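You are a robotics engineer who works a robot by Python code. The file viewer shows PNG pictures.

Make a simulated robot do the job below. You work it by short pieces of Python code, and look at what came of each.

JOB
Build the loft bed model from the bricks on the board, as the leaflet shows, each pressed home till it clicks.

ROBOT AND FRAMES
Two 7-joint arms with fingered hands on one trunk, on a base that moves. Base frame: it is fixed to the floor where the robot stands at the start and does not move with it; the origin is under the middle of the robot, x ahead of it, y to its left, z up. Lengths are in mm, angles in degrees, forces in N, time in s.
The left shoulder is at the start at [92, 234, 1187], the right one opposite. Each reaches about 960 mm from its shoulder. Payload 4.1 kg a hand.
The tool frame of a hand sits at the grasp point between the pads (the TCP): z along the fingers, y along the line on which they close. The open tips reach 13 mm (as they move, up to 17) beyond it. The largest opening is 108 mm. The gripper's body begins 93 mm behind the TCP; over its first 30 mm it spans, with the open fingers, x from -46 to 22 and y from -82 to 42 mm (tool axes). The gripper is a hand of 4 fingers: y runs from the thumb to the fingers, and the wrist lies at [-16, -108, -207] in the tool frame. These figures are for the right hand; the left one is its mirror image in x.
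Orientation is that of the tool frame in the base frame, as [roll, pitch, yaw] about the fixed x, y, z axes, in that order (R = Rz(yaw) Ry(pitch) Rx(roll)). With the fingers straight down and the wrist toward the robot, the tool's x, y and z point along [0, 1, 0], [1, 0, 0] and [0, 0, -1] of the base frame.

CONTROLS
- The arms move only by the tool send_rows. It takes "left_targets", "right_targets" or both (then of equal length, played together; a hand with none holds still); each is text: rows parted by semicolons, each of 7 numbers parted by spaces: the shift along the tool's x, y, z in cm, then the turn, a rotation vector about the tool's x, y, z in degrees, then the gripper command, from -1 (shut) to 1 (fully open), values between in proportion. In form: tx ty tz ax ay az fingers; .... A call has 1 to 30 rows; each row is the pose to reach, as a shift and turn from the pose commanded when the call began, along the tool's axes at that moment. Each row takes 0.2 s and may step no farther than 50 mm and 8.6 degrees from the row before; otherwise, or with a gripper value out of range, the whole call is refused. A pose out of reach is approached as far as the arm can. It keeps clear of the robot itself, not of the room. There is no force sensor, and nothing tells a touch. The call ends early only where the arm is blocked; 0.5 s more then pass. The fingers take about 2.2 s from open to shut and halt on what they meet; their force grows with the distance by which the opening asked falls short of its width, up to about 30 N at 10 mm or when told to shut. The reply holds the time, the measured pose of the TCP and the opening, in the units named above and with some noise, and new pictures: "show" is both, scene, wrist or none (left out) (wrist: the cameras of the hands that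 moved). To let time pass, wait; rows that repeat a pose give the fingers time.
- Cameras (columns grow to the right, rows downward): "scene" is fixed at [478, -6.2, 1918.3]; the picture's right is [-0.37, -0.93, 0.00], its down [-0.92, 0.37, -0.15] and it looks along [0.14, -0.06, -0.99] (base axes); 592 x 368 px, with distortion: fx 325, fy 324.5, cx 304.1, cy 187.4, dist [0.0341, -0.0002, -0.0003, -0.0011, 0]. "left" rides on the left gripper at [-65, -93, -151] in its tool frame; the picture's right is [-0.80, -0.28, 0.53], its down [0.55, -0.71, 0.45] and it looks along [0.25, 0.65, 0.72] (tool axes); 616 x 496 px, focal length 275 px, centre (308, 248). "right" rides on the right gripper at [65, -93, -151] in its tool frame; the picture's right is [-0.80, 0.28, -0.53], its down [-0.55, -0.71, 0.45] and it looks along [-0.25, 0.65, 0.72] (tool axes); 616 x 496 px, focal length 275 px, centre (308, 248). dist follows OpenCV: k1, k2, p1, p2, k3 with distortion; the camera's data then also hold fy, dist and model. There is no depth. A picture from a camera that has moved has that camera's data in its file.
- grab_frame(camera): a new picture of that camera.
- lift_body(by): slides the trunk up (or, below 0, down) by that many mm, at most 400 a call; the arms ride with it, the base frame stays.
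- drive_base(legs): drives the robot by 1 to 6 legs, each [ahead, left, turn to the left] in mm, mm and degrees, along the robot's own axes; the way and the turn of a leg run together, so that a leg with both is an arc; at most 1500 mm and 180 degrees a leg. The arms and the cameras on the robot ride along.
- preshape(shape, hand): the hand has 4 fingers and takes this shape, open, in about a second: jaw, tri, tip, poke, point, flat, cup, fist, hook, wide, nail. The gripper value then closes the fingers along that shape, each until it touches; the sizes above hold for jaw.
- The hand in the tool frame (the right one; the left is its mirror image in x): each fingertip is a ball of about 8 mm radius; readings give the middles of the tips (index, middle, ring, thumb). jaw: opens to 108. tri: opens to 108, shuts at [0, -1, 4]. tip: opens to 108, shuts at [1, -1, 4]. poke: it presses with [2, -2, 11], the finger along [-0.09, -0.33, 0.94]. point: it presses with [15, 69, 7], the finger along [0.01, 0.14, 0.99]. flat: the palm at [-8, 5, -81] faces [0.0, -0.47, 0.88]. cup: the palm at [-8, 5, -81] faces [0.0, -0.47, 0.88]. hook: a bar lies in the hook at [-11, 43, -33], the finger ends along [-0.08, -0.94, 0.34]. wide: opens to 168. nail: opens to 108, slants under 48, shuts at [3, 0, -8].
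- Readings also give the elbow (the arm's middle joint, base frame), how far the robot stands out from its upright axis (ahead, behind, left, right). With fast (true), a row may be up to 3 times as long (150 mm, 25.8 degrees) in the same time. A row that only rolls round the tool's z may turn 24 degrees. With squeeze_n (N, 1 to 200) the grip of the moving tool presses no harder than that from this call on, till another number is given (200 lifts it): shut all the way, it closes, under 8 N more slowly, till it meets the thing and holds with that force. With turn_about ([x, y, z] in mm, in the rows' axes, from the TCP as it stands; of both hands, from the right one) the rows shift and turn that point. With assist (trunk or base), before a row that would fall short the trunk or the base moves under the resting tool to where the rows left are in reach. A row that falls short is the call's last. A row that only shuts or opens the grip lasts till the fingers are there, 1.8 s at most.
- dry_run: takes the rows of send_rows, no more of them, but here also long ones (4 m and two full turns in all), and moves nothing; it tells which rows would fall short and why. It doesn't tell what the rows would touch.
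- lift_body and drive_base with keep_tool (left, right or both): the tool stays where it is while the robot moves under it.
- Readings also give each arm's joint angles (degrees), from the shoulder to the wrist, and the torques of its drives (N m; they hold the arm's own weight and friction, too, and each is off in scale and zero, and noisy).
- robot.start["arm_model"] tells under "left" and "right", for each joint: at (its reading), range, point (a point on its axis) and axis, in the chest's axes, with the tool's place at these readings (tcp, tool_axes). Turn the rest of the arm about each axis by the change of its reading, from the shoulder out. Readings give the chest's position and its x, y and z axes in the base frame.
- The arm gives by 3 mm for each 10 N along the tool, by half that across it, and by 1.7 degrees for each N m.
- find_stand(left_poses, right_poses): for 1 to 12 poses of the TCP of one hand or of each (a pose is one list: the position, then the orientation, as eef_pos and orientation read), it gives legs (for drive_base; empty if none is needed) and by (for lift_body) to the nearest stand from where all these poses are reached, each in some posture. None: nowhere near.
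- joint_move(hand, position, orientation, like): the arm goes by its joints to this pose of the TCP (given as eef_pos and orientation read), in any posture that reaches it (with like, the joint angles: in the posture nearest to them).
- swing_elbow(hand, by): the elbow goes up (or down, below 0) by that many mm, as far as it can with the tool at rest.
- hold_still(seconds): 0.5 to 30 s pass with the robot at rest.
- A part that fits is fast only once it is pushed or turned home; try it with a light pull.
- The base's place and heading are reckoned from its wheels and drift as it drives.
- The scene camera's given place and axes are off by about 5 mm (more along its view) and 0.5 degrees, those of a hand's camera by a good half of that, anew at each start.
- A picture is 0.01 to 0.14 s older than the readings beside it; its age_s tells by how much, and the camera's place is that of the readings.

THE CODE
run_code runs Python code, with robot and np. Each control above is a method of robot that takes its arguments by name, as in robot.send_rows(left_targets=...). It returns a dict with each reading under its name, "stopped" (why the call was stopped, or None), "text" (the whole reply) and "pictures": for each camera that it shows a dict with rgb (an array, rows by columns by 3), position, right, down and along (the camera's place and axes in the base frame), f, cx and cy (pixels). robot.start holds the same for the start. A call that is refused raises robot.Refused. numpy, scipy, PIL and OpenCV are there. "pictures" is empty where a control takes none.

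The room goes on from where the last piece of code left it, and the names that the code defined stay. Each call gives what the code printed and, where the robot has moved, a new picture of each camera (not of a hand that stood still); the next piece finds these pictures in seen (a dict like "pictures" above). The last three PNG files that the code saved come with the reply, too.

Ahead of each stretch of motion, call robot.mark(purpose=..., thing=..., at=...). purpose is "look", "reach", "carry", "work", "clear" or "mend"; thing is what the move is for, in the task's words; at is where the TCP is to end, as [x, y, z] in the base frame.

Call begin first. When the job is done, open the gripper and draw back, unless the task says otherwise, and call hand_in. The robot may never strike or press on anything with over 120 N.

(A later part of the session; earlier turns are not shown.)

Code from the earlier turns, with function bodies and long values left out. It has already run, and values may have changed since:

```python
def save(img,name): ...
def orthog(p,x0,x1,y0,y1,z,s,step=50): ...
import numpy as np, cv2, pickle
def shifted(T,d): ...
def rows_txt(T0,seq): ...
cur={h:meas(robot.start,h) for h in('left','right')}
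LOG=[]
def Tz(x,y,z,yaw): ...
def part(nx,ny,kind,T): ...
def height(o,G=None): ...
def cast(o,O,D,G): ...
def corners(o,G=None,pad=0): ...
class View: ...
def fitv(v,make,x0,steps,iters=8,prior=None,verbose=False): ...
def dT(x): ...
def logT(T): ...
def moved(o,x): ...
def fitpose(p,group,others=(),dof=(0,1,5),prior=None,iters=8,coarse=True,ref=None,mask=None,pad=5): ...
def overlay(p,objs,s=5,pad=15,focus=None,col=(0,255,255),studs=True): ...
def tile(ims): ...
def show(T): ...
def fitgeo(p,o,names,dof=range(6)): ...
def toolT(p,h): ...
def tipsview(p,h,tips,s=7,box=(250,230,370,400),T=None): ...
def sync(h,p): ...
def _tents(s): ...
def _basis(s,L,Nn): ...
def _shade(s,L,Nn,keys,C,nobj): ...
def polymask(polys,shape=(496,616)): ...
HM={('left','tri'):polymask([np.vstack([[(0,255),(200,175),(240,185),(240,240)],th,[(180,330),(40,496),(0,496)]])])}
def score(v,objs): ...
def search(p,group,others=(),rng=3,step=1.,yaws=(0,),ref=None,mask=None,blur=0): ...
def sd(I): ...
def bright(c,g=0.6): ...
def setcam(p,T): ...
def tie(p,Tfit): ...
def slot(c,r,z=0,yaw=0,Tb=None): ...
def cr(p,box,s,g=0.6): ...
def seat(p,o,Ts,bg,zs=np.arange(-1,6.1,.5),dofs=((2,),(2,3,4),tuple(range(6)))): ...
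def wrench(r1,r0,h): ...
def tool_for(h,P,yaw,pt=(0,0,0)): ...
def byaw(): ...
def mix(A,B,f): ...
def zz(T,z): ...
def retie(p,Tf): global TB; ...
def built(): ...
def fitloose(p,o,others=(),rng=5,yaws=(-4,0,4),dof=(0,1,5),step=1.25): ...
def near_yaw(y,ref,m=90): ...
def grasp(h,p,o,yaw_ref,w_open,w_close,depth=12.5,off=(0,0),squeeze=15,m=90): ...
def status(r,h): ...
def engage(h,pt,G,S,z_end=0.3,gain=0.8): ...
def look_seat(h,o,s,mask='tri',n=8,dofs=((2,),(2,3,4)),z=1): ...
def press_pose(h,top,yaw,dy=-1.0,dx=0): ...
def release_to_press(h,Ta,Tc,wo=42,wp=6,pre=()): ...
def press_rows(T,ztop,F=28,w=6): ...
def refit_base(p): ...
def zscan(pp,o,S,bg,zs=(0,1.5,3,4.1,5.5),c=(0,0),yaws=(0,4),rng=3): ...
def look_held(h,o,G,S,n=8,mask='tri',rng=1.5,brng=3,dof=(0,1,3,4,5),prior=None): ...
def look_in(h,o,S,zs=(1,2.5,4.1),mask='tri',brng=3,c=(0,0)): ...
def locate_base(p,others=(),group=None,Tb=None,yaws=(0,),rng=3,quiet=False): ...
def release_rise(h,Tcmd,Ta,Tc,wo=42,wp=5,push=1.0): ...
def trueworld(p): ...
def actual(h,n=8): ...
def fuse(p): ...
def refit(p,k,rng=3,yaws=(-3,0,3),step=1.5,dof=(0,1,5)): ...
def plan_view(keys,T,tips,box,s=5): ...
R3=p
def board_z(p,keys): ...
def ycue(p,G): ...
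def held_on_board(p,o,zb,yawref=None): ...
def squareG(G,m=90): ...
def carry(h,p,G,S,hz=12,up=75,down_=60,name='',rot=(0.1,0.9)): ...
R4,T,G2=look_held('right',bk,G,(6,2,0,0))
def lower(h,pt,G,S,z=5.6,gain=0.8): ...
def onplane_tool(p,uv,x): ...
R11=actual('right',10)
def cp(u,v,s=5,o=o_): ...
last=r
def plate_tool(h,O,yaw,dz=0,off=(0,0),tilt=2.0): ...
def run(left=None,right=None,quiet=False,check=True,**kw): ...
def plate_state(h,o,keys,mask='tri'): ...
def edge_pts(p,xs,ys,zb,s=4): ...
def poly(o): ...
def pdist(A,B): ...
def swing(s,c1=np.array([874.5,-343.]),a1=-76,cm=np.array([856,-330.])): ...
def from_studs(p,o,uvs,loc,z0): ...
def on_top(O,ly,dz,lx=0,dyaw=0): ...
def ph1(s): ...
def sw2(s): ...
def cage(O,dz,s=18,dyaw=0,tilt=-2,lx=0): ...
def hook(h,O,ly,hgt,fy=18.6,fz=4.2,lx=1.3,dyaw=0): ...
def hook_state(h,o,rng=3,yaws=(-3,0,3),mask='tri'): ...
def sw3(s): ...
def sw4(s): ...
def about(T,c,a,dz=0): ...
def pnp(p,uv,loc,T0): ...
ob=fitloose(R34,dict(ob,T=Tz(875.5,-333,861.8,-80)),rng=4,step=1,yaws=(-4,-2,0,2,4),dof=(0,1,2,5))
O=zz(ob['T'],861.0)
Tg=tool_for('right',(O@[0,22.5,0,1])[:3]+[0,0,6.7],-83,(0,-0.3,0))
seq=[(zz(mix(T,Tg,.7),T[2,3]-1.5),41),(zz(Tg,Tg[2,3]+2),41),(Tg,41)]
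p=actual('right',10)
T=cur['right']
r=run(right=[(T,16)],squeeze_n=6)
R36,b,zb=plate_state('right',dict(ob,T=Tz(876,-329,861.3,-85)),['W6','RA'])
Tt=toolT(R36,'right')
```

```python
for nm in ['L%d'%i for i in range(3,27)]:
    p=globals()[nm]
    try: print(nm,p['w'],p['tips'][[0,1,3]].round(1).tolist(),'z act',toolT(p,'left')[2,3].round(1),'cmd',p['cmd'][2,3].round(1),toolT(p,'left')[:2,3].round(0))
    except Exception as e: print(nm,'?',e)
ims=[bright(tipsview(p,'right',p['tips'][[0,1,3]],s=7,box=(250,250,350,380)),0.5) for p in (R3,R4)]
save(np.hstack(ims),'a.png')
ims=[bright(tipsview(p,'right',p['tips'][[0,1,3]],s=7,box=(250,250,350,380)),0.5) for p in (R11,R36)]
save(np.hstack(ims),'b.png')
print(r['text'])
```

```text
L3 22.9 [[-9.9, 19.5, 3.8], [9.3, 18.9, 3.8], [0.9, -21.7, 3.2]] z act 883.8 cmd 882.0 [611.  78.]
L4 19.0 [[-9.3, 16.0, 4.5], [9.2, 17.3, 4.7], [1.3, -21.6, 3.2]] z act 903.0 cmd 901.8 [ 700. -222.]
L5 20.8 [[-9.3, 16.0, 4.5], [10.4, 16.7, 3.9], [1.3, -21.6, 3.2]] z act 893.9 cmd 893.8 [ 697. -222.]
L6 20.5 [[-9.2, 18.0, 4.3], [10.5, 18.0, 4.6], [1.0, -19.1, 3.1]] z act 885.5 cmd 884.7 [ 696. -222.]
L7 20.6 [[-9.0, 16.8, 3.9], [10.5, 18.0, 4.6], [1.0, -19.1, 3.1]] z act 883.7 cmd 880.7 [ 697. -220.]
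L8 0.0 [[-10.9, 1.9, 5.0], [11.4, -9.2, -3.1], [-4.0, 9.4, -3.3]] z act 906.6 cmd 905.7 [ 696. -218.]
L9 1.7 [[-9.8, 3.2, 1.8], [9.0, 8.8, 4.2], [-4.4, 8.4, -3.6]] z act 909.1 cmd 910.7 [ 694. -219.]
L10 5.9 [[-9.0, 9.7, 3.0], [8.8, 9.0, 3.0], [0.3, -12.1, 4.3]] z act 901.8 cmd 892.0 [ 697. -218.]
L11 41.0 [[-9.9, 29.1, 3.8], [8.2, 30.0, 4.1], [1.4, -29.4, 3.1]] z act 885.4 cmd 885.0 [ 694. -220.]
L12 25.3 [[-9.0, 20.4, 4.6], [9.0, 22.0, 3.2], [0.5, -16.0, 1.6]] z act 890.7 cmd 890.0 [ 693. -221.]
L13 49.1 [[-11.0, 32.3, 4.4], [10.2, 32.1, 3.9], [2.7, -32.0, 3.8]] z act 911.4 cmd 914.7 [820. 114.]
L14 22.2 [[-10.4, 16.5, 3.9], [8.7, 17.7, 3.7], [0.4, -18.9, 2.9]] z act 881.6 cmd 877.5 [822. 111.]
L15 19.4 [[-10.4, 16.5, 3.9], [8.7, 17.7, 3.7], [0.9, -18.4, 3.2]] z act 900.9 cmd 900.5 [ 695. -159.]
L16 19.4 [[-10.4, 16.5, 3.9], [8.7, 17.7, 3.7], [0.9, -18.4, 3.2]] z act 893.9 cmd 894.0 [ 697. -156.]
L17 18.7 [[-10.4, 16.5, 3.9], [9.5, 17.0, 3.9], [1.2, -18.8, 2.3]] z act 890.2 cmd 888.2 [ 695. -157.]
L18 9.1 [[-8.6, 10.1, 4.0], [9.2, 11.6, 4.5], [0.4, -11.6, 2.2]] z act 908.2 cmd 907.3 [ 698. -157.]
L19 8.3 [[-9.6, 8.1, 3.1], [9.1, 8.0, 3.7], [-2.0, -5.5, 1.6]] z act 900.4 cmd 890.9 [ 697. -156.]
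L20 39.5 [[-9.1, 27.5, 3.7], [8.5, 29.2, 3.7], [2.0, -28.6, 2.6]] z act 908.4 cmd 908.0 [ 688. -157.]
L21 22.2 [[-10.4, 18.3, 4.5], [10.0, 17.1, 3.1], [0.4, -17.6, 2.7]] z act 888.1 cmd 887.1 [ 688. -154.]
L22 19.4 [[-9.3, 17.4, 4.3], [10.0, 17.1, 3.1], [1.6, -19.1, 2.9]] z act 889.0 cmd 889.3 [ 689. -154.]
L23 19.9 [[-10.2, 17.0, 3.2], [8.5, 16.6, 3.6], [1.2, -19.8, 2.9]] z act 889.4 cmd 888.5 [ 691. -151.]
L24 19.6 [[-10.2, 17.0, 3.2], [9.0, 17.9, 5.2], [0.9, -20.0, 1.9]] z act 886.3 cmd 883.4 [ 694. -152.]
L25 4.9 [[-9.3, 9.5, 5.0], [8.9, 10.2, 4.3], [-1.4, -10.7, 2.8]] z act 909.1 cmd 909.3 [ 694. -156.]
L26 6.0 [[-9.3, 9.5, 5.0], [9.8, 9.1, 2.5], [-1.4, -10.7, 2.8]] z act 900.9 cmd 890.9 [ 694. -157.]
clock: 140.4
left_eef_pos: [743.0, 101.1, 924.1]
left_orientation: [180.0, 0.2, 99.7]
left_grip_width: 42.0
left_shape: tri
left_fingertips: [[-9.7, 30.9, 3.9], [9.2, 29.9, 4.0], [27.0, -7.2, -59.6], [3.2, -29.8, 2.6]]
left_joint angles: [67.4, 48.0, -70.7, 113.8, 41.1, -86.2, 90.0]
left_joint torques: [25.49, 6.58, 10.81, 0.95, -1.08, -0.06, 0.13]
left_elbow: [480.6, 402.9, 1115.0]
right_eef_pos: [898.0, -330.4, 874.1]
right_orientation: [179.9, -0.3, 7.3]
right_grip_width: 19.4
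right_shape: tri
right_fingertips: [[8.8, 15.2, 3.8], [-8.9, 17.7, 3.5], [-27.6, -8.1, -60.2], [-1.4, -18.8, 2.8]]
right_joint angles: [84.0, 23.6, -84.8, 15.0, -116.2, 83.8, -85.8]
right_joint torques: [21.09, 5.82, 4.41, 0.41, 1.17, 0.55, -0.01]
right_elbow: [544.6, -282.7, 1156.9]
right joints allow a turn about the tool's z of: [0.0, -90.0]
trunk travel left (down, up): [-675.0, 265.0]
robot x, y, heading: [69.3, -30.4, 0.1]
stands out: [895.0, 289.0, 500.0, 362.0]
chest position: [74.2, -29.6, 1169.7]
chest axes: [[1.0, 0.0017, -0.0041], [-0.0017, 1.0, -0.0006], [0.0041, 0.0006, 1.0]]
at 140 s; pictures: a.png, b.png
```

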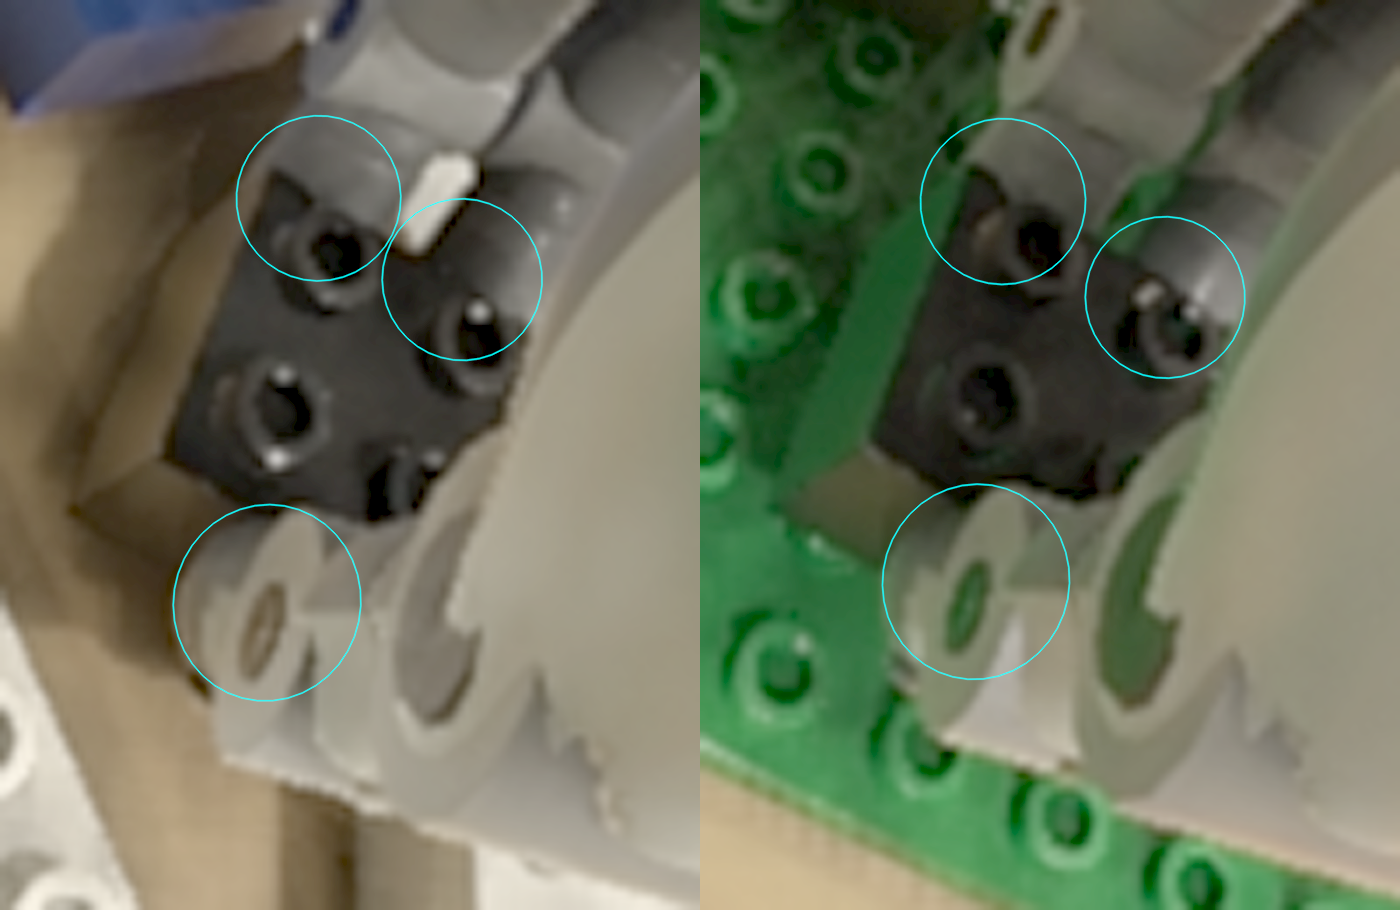

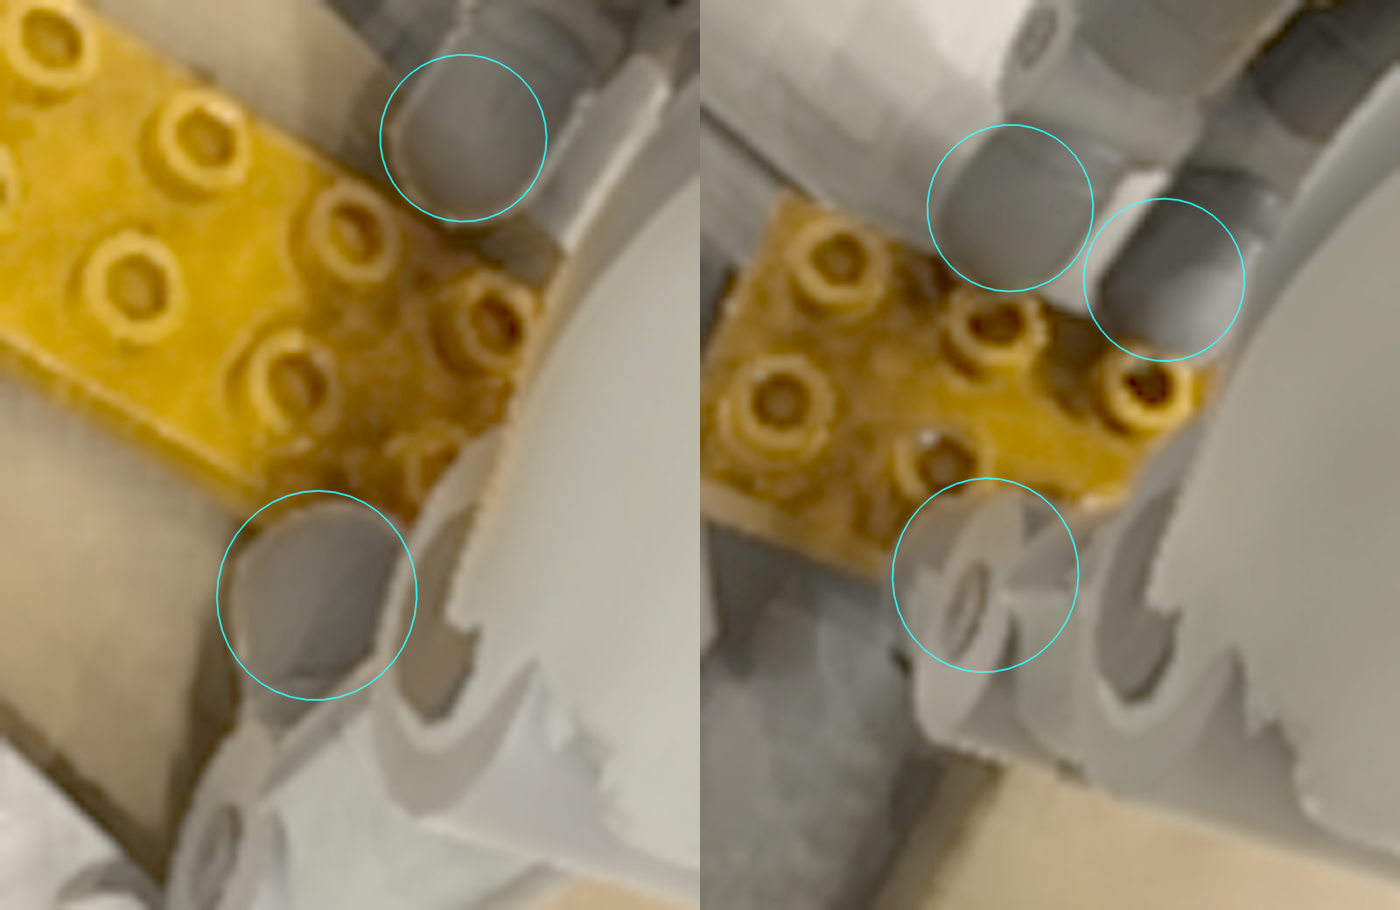

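```python
for e in LOG[-9:]:
    d=[x for x in e if isinstance(x,dict)][0]
    print(d['clock'],d['right_eef_pos'],d['right_grip_width'],d['right_joint angles'],d['right_joint torques'],d['chest position'],d['chest axes'][0])
ds=[[x for x in e if isinstance(x,dict)][0] for e in LOG]
print(wrench(ds[-1],ds[-2],'right'),wrench(ds[-4],ds[-3],'right'))
print([type(x) for x in LOG[-1]], LOG[-1][0] if not isinstance(LOG[-1][0],dict) else '')
save(cr(R36,(230,250,410,400),7,0.5),'a.png')
```

```text
Traceback (most recent call last):
  File "code118", line 3, in <module>
    print(d['clock'],d['right_eef_pos'],d['right_grip_width'],d['right_joint angles'],d['right_joint torques'],d['chest position'],d['chest axes'][0])
          ~^^^^^^^^^
KeyError: 'clock'
at 140 s; pictures: none, as the robot has not moved
```

```python
print([type(x) for x in LOG[-1]])
for x in LOG[-1]:
    print(list(x.keys()) if isinstance(x,dict) else x)
save(cr(R36,(230,250,410,400),7,0.5),'a.png')
```

```text
[<class 'dict'>, <class 'dict'>]
['right']
['stopped', 'text', 'clock', 'left_eef_pos', 'left_orientation', 'left_grip_width', 'left_shape', 'left_fingertips', 'left_joint angles', 'left_joint torques', 'left_elbow', 'right_eef_pos', 'right_orientation', 'right_grip_width', 'right_shape', 'right_fingertips', 'right_joint angles', 'right_joint torques', 'right_elbow', "right joints allow a turn about the tool's z of", 'trunk travel left (down, up)', 'robot x, y, heading', 'stands out', 'chest position', 'chest axes']
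at 140 s; pictures: a.png
```

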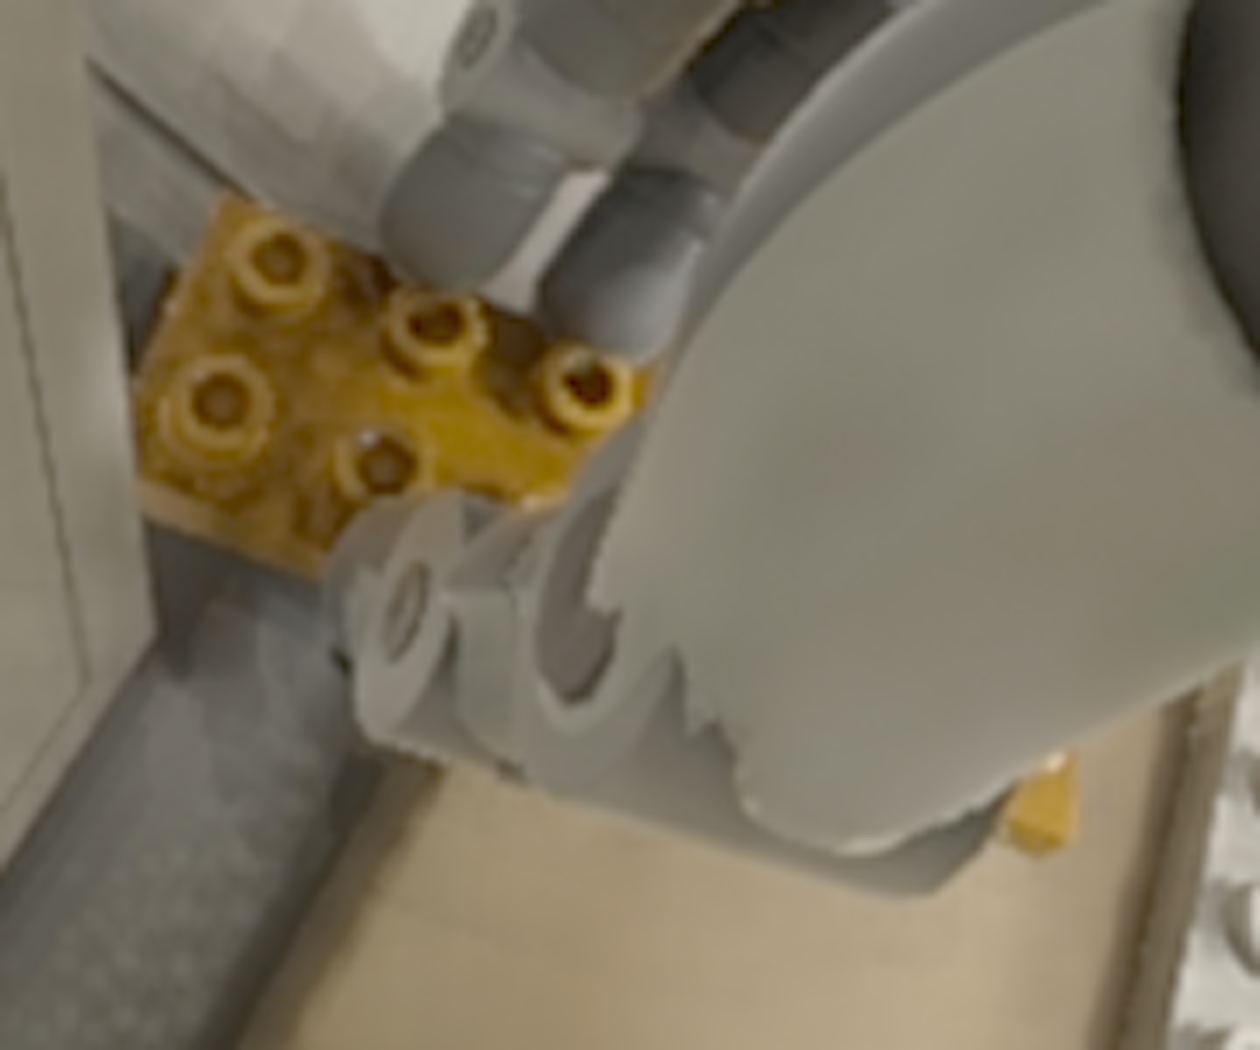

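```python
ds=[e[1] for e in LOG]
for d in ds[-9:]:
    print(d['clock'],d['right_eef_pos'],d['right_grip_width'],d['right_joint angles'],d['right_joint torques'],d['chest position'],d['chest axes'][0])
print(wrench(ds[-1],ds[-2],'right'),wrench(ds[-4],ds[-3],'right'))
px=np.array([(285,262),(218,403),(440,328),(590,383),(383,465),(230,200),(1072,835),(1045,850)])
uv=(px+.5)/7-.5+[230,250]
loc=[(8,40,10.5),(-8,40,10.5),(8,24,10.5),(8,8,10.5),(-8,24,10.5),(15.7,47.7,6.4),(-15.7,-47.7,6.4),(-15.7,-47.7,0)]
T=pnp(R36,uv,loc,ob['T']); print(show(T))
Tt=toolT(R36,'right')
print([(np.linalg.inv(T)@Tt@[*t,1])[:3].round(1).tolist() for t in R36['tips'][[0,1,3]]])
print(corners(dict(ob,T=T))[::2,:3].round(1))
save(overlay(R36,[dict(ob,T=T)],s=6,pad=40),'a.png')
```

```text
125.2 [852.0, -340.4, 889.2] 22.3 [82.5, 51.1, -86.6, 66.9, -119.5, 70.8, -94.5] [26.41, 9.21, 12.33, -0.33, 0.16, -0.14, 0.11] [75.0, -30.4, 1170.8] [1.0, 0.0018, -0.005]
127.5 [838.5, -339.8, 883.9] 22.6 [83.2, 44.7, -86.5, 58.5, -116.8, 85.6, -75.8] [27.04, 8.83, 10.77, -0.22, 0.16, 0.2, 0.14] [75.1, -30.1, 1170.9] [1.0, 0.0017, -0.0051]
129.7 [844.4, -327.7, 884.8] 22.3 [83.8, 37.4, -85.9, 45.9, -114.8, 92.8, -68.7] [27.96, 8.4, 8.95, -0.46, 0.19, 0.17, 0.12] [75.2, -29.9, 1170.9] [1.0, 0.0017, -0.0051]
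131.4 [846.9, -323.0, 885.5] 22.5 [84.1, 32.9, -85.1, 36.9, -113.7, 96.5, -65.8] [27.73, 9.34, 7.76, -0.33, 0.27, 0.43, 0.15] [76.2, -30.6, 1170.7] [1.0, 0.0018, -0.0053]
133.7 [897.0, -332.6, 893.0] 39.6 [85.2, 27.1, -85.1, 21.3, -116.0, 85.9, -85.1] [28.61, 8.7, 5.86, -0.72, 0.09, -0.05, 0.1] [76.2, -30.7, 1170.7] [1.0, 0.0018, -0.0053]
136.0 [899.8, -331.6, 874.3] 17.7 [83.9, 24.6, -84.7, 16.6, -116.1, 83.0, -87.4] [23.29, 7.29, 4.73, 0.1, 0.56, 0.06, 0.06] [73.6, -29.6, 1170.4] [1.0, 0.0017, -0.0043]
137.6 [898.6, -332.2, 874.8] 39.5 [84.0, 25.5, -84.9, 18.6, -116.0, 83.6, -86.5] [29.57, 8.76, 5.22, -0.77, 0.09, 0.08, 0.12] [75.1, -29.5, 1170.6] [1.0, 0.0017, -0.0054]
139.3 [896.8, -329.6, 868.3] 39.5 [83.7, 23.6, -84.9, 15.5, -116.2, 83.7, -85.4] [28.89, 8.5, 4.98, -0.77, 0.18, -0.03, 0.09] [75.0, -29.7, 1170.6] [1.0, 0.0018, -0.0053]
140.4 [898.0, -330.4, 874.1] 19.4 [84.0, 23.6, -84.8, 15.0, -116.2, 83.8, -85.8] [21.09, 5.82, 4.41, 0.41, 1.17, 0.55, -0.01] [74.2, -29.6, 1169.7] [1.0, 0.0017, -0.0041]
[ -2.4   0.9 -10. ] [ 0.5 -0.2 -8.8]
res [-0.3  0.5  0.6  0.2 -0.6 -0.6 -0.3 -0.1  0.2  0.1  0.4 -0.3  0.3 -0.2 -0.2  0.4]
[ 874.87 -333.05  860.32  -18.24    1.53  -81.68]
[[14.9, 26.9, 20.0], [17.1, 9.9, 14.7], [-19.2, 17.7, 17.0]]
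[[ 827.5 -324.2  875.8]
 [ 917.6 -310.2  845.7]
 [ 832.1 -355.9  874.9]
 [ 922.2 -341.9  844.9]]
at 140 s; pictures: a.png
```

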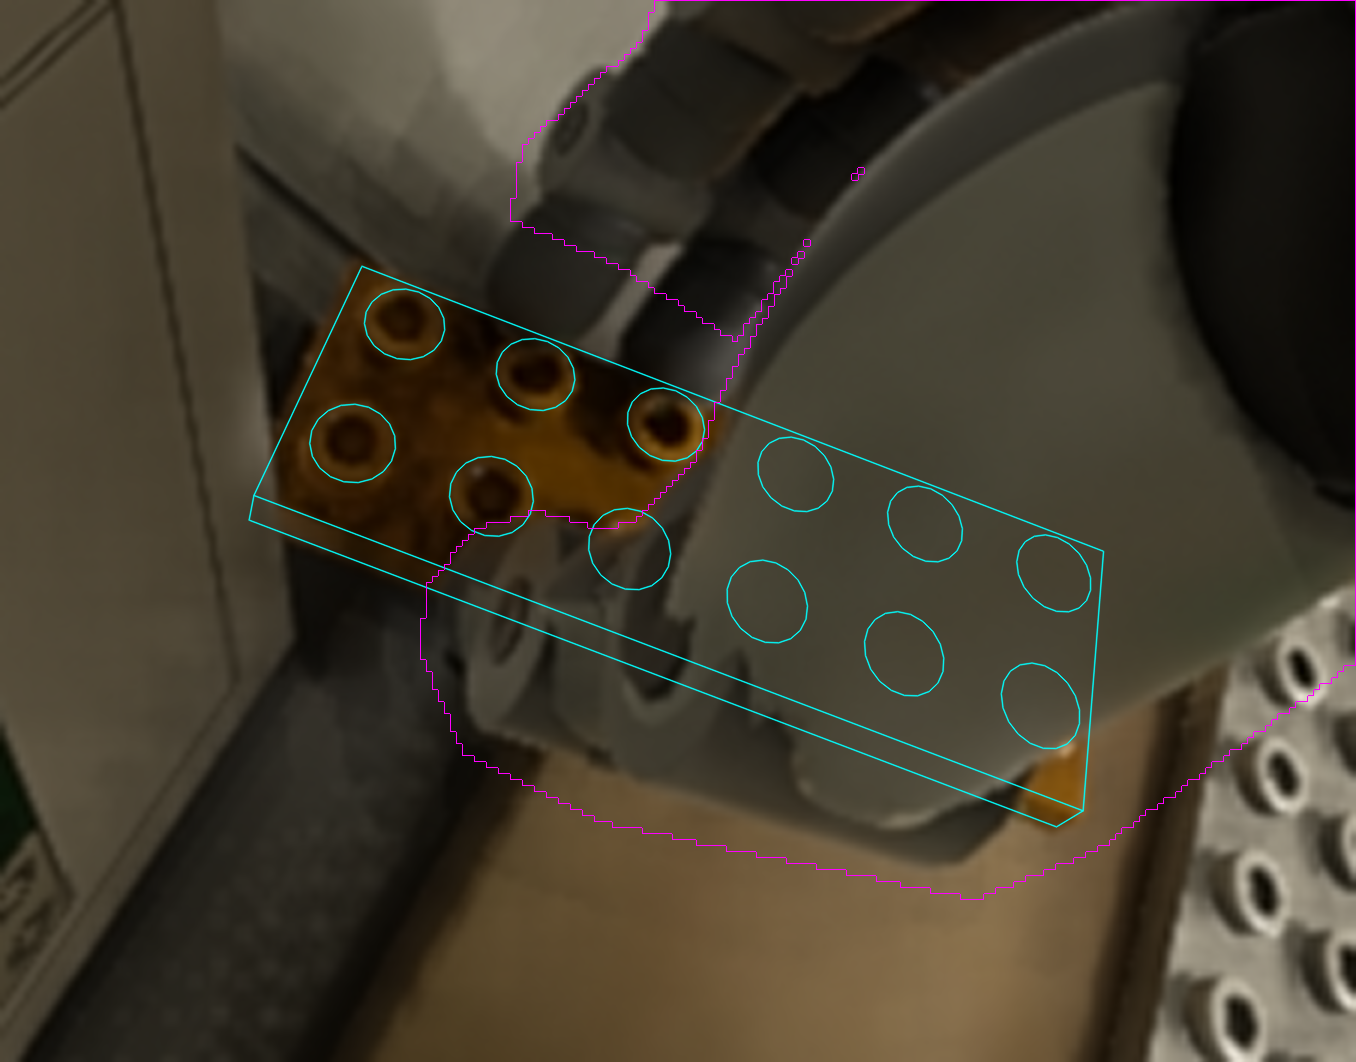

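```python
T=cur['right']
robot.mark(purpose='mend',thing='orange plate',at=list(zz(T,880)[:3,3]))
r=run(right=[(zz(T,872),16),(zz(T,875.5),16),(zz(T,878),16),(zz(T,880.5),16),(zz(T,881),28),(zz(T,880),41)])
R37=actual('right',10); R37['hand']=HM['right','open']
ob=fitloose(R37,dict(ob,T=Tz(875.5,-331,861.3,-83)),rng=4,step=1,yaws=(-6,-4,-2,0,2,4),dof=(0,1,2,5))
b6=fitloose(R37,ob,rng=0,yaws=(0,),dof=range(6))
zb=board_z(R37,['W6','RA']); Tt=toolT(R37,'right')
print(show(Tt),[(np.linalg.inv(ob['T'])@Tt@[*t,1])[:3].round(1).tolist() for t in R37['tips'][[0,1,3]]])
save(overlay(R37,[ob],s=6,pad=40),'a.png')
```

```text
right t 142.8 [898.7, -328.8, 879.3] [179.8, -0.1, 7.4] m-cmd [ 0.3 -0.6 -0.7] [-0.2 -0.1  0.4] m-raw [-2.2  0.7  0.2] chest z 1169.6 w 38.3 tips [[9.2, 28.3, 4.8], [-9.4, 27.9, 3.7], [-2.1, -29.4, 2.1]] 
  loose [ 873.66 -323.62  863.32    0.      0.    -95.8 ] 0.36 [0.31 0.16 0.4  0.3 ]
  loose [ 872.   -324.56  860.98   -0.58   -0.75  -98.19] 0.55 [0.15 0.1  0.23 0.22 0.31 0.14]
board z 861.47 0.84
[ 898.91 -329.23  879.62  179.86   -0.09    7.37] [[28.5, 41.1, 11.6], [32.3, 22.9, 12.7], [-25.1, 16.9, 14.1]]
at 143 s; pictures: scene, right, a.png
```

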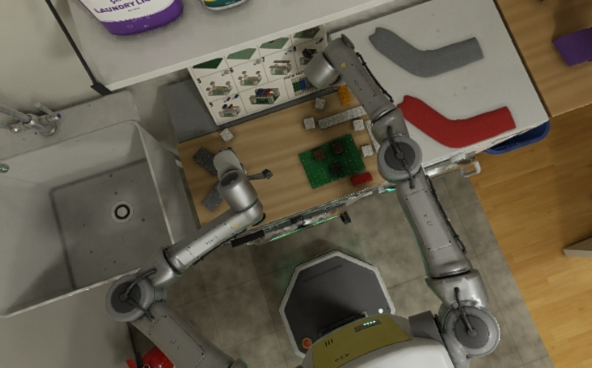

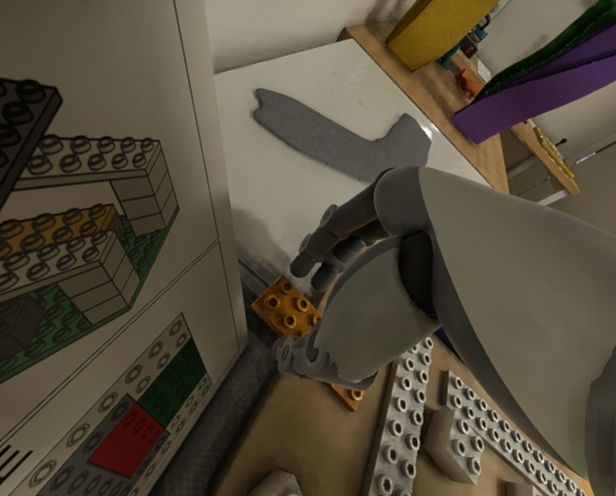

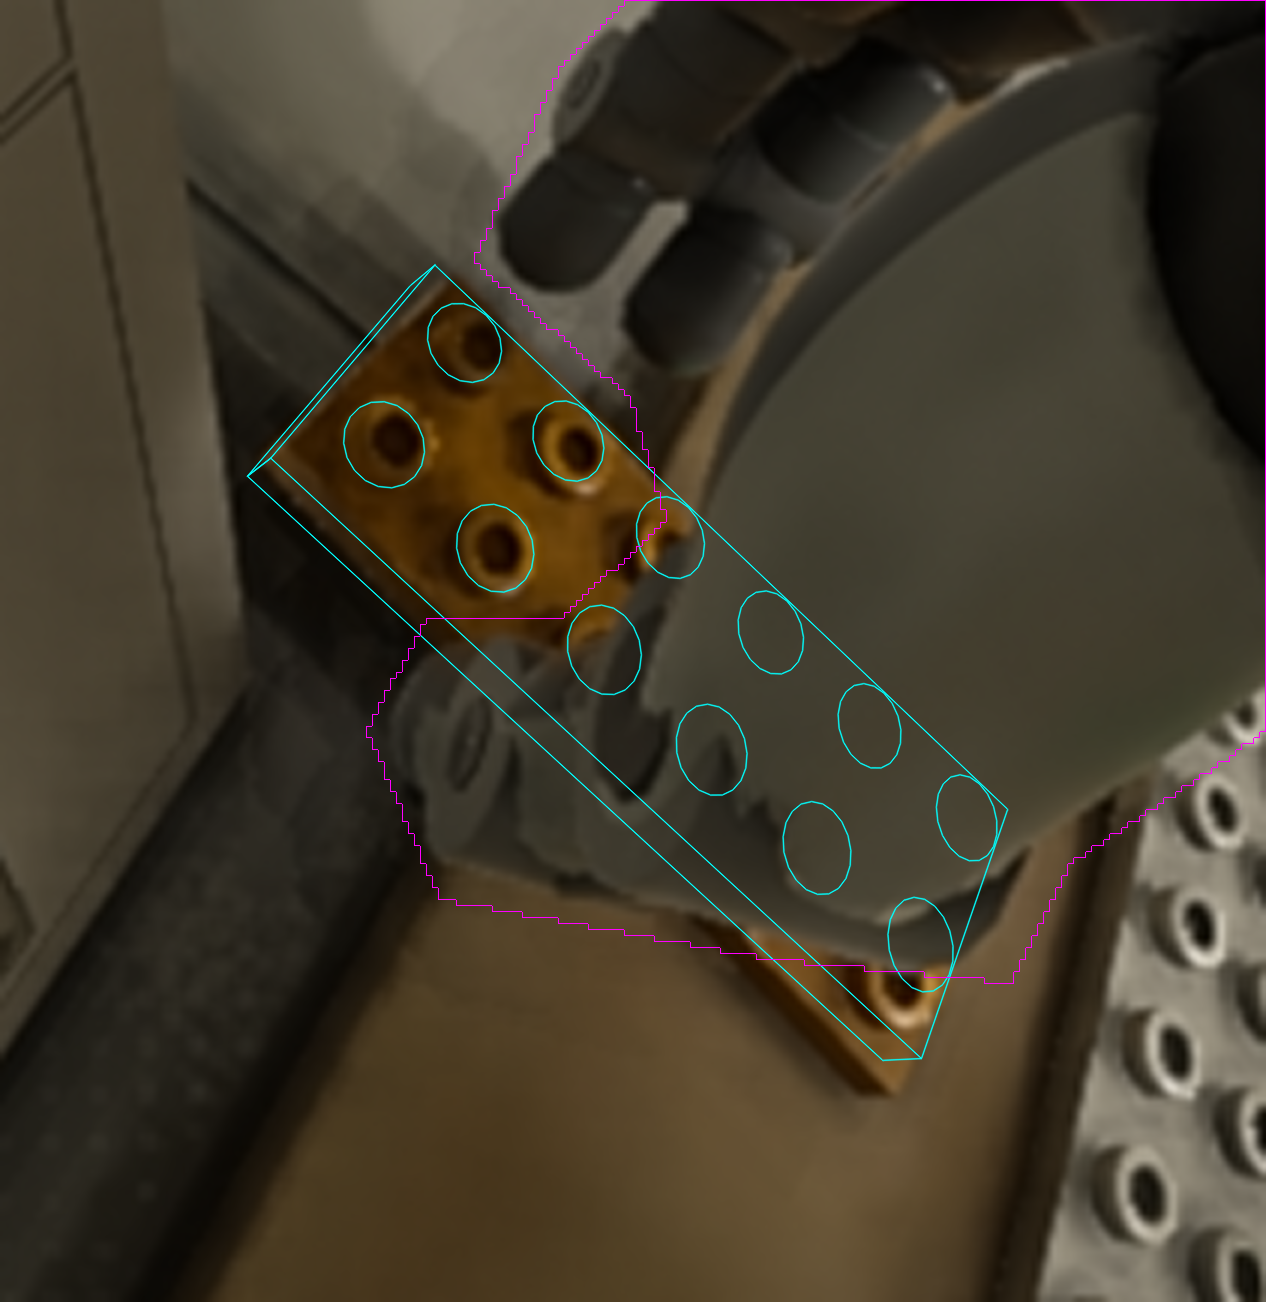

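```python
ob=fitloose(R37,dict(ob,T=Tz(872,-324.5,861,-98.5)),rng=1.5,step=.75,yaws=(-1.5,0,1.5),dof=(0,1,2,5))
sync('right',R37); O=zz(ob['T'],861.1)
Tg=tool_for('right',(O@[0,26.5,0,1])[:3]+[0,0,6.5],-84.5,(0,0,0))
robot.mark(purpose='mend',thing='orange plate',at=list(Tg[:3,3]))
T=cur['right']
seq=[(zz(mix(T,Tg,.7),T[2,3]-1),45),(zz(Tg,Tg[2,3]+6),45),(zz(Tg,Tg[2,3]+1.5),45),(Tg,45),(Tg,41.5),(Tg,38),(Tg,34.5)]
r=run(right=seq,squeeze_n=6)
p=actual('right',10); p['hand']=HM['right','open']
b=fitloose(p,ob,rng=3,step=1,yaws=(0,3,6,9,12),dof=(0,1,2,5)); b=fitloose(p,b,rng=0,yaws=(0,),dof=range(6)); zb=board_z(p,['W6','RA']); Tt=toolT(p,'right')
print(show(Tt),[(np.linalg.inv(b['T'])@Tt@[*t,1])[:3].round(1).tolist() for t in p['tips'][[0,1,3]]])
R38=p; save(overlay(p,[b],s=6,pad=40),'a.png')
```

```text
loose [ 872.35 -322.79  861.47    0.      0.   -100.27] 0.66 [0.11 0.05 0.17 0.06]
right t 145.1 [898.5, -328.1, 869.6] [-180.0, 0.1, 5.6] m-cmd [ 0.1 -0.6  2. ] [-0.   0.1  0.1] m-raw [-1.9 -0.4  2.5] chest z 1169.6 w 35.5 tips [[8.7, 25.3, 4.2], [-9.9, 24.0, 3.9], [-1.8, -23.5, 1.9]] 
  loose [ 871.23 -327.11  862.34    0.      0.    -91.86] 0.64 [0.19 0.08 0.26 0.17]
  loose [ 871.46 -326.62  862.94    0.29    0.26  -91.83] 0.65 [0.2  0.09 0.24 0.21 0.36 0.19]
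board z 862.01 0.87
[ 898.57 -327.2   869.29 -179.95    0.16    5.62] [[23.7, 39.0, 2.0], [24.8, 20.4, 2.5], [-23.4, 22.3, 4.3]]
at 145 s; pictures: scene, right, a.png
```

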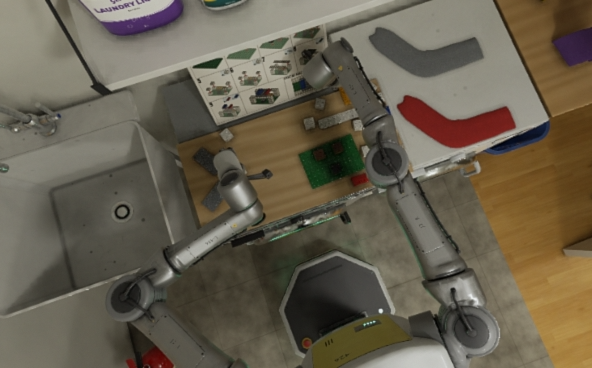

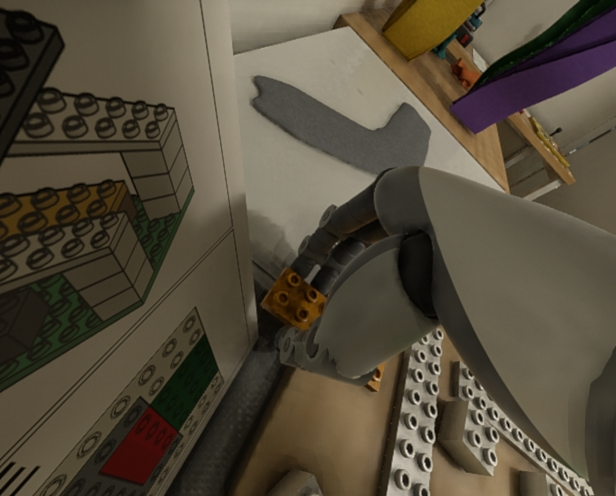

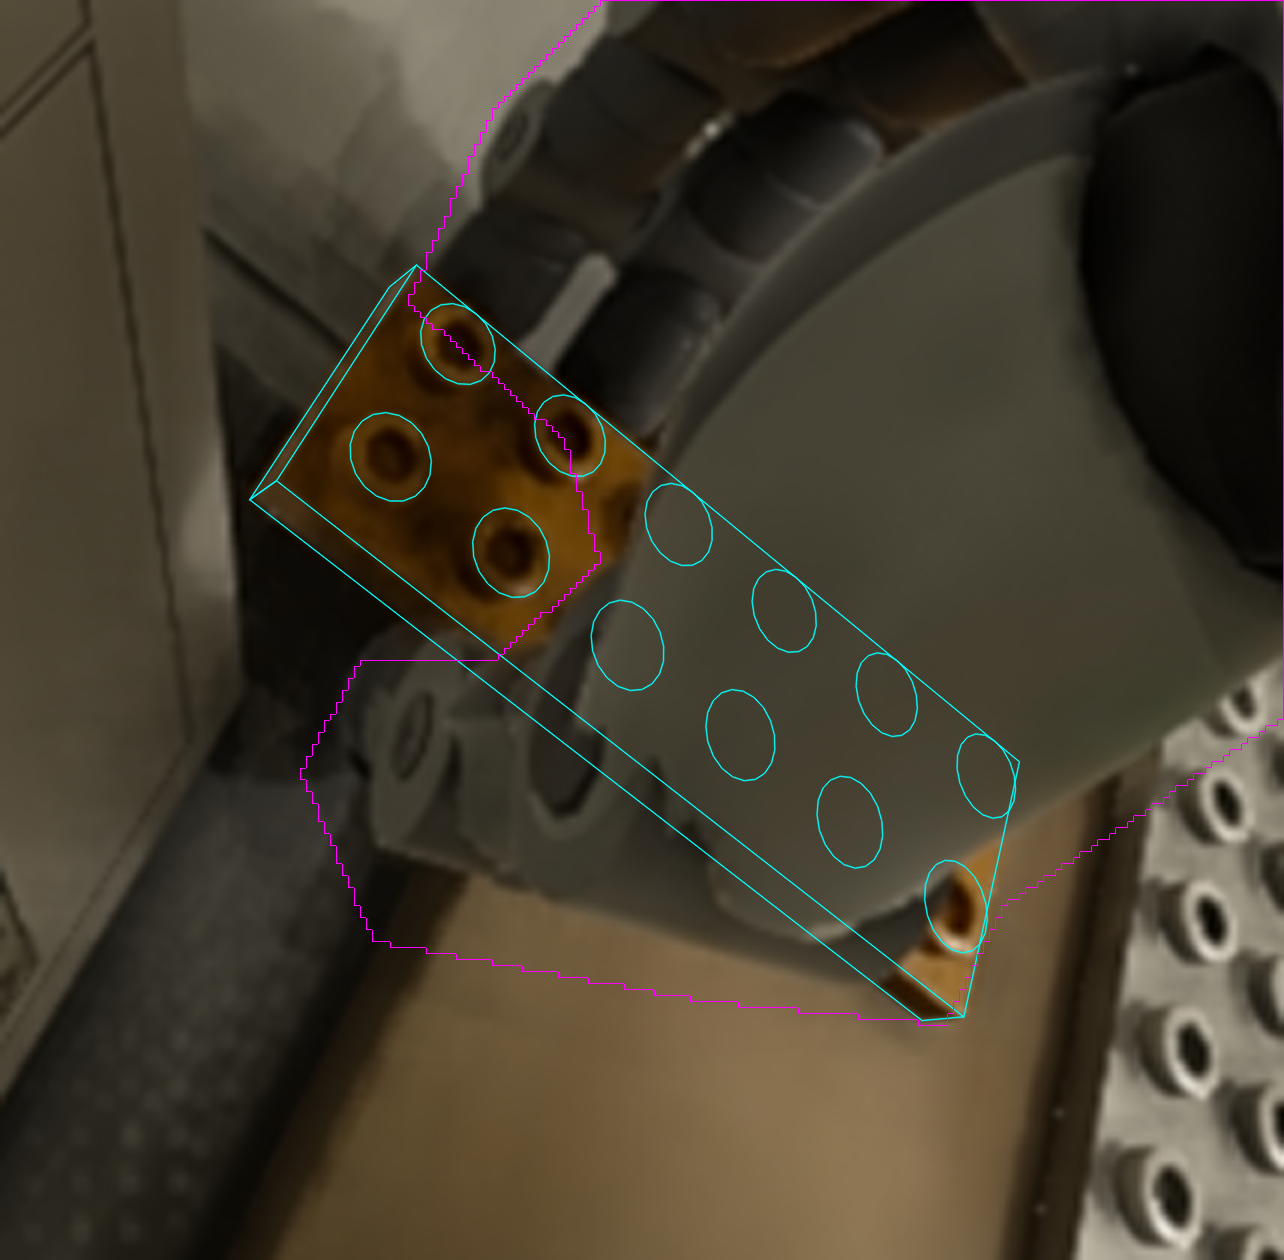

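```python
print(last['right_joint torques'],last['right_joint angles'])
def st(o,mask='tri',yaws=(0,3,6)):
    p=actual('right',10); p['hand']=HM['right',mask]
    b=fitloose(p,o,rng=2,step=1,yaws=yaws,dof=(0,1,2,5)); b=fitloose(p,b,rng=0,yaws=(0,),dof=range(6)); zb=board_z(p,['W6','RA']); Tt=toolT(p,'right')
    print(show(Tt),[(np.linalg.inv(b['T'])@Tt@[*t,1])[:3].round(1).tolist() for t in p['tips'][[0,1,3]]],last['right_joint torques'])
    save(overlay(p,[b],s=6,pad=40),'a.png'); return p,b
T=shifted(cur['right'],[-0.3,0,-0.6])
r=run(right=[(T,31)])
R39,b=st(b)
```

```text
[29.38, 8.97, 3.27, -0.61, 0.1, 0.04, 0.12] [84.0, 19.8, -84.3, 7.5, -116.2, 83.3, -87.9]
right t 145.8 [899.0, -327.5, 872.0] [179.9, 0.0, 5.8] m-cmd [0.9 0.  5. ] [-0.1 -0.   0.3] m-raw [-1.1  0.2  5.5] chest z 1170.7 w 30.7 tips [[8.9, 20.8, 3.1], [-10.0, 21.4, 3.6], [-0.1, -17.2, 1.2]] 
  loose [ 874.06 -324.84  864.11    0.32    0.22  -84.1 ] 0.22 [0.49 0.24 0.72 0.47]
  loose [ 873.58 -327.31  864.68   -3.44    1.47  -82.03] 0.26 [0.43 0.26 0.75 0.8  0.66 0.37]
board z 861.75 0.87
[ 898.49 -327.25  872.02  179.93    0.07    5.73] [[24.4, 32.4, 6.8], [24.3, 13.6, 5.2], [-13.9, 24.9, 7.3]] [22.78, 7.43, 3.46, -0.18, 0.68, 0.83, -0.02]
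at 146 s; pictures: scene, right, a.png
```

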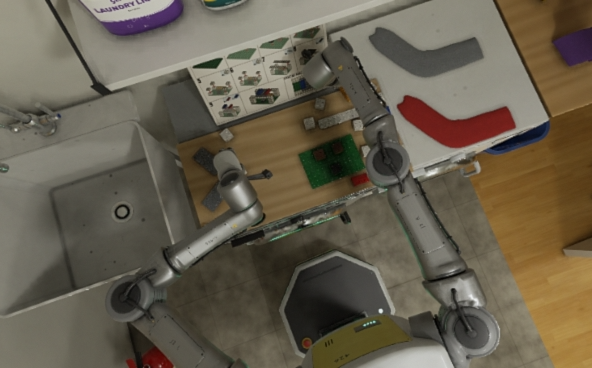

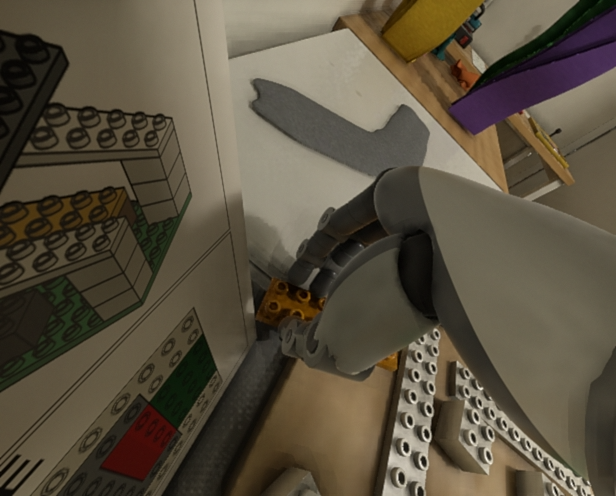

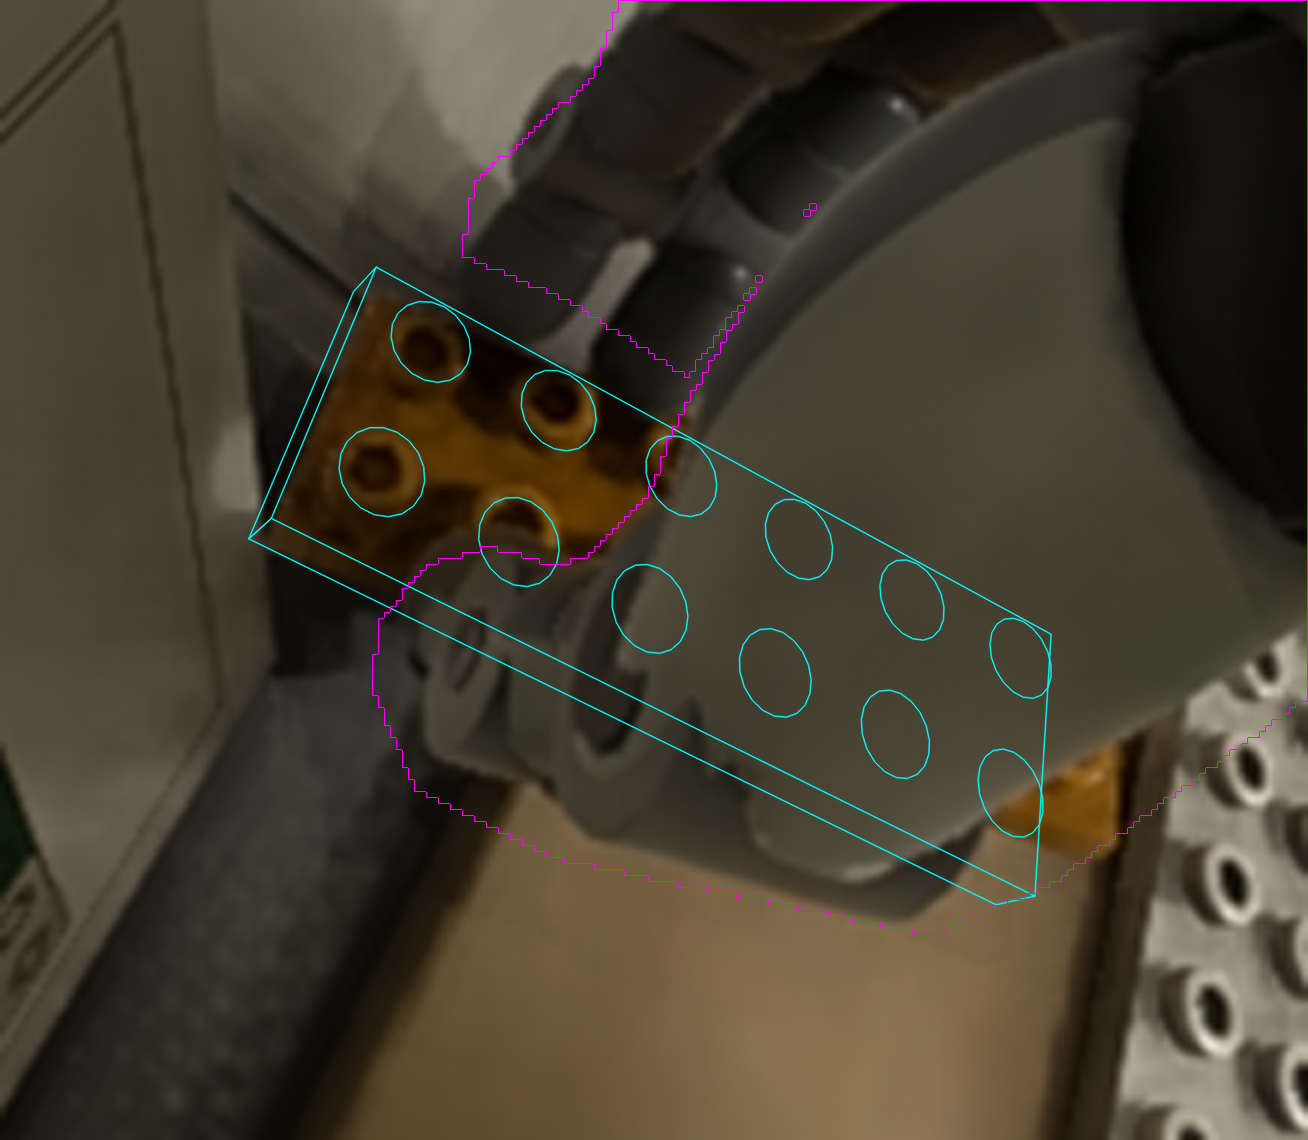

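```python
T=cur['right']
Tn=tool_for('right',[899,-329,887],-80,(0,0,0))
robot.mark(purpose='mend',thing='orange plate',at=list(Tn[:3,3]))
r=run(right=[(zz(T,872),31),(zz(T,876),31),(zz(T,880),31),(zz(T,885),31),(zz(mix(T,Tn,.5),887.5),37),(Tn,45)])
R40=actual('right',10); R40['hand']=HM['right','open']
ob=fitloose(R40,dict(ob,T=Tz(873,-328,861.3,-85)),rng=6,step=1.5,yaws=(-12,-9,-6,-3,0,3,6,9),dof=(0,1,2,5))
b6=fitloose(R40,ob,rng=0,yaws=(0,),dof=range(6))
zb=board_z(R40,['W6','RA']); Tt=toolT(R40,'right')
print(show(Tt),[(np.linalg.inv(ob['T'])@Tt@[*t,1])[:3].round(1).tolist() for t in R40['tips'][[0,1,3]]])
save(overlay(R40,[ob],s=6,pad=40),'a.png')
save(bright(orthog(R40,820,950,-400,-260,861.5,7,step=10)),'b.png')
```

```text
right t 148.3 [898.1, -329.1, 887.2] [-180.0, 0.1, 9.7] m-cmd [-0.9 -0.1  0.2] [-0.   0.1 -0.3] m-raw [-2.9  0.2  0.7] chest z 1170.5 w 44.4 tips [[9.0, 29.7, 4.6], [-8.9, 29.8, 4.6], [-1.7, -30.6, 2.7]] 
  loose [ 869.97 -330.65  861.56    0.      0.    -83.05] 0.75 [0.14 0.08 0.22 0.13]
  loose [ 870.   -330.82  861.22    0.35    0.11  -82.84] 0.75 [0.14 0.1  0.22 0.23 0.22 0.14]
board z 861.08 0.82
[ 898.48 -329.16  887.64 -179.92    0.03    9.7 ] [[31.2, 38.9, 21.4], [32.2, 21.0, 21.4], [-28.5, 25.3, 23.4]]
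at 148 s; pictures: scene, right, a.png, b.png
```

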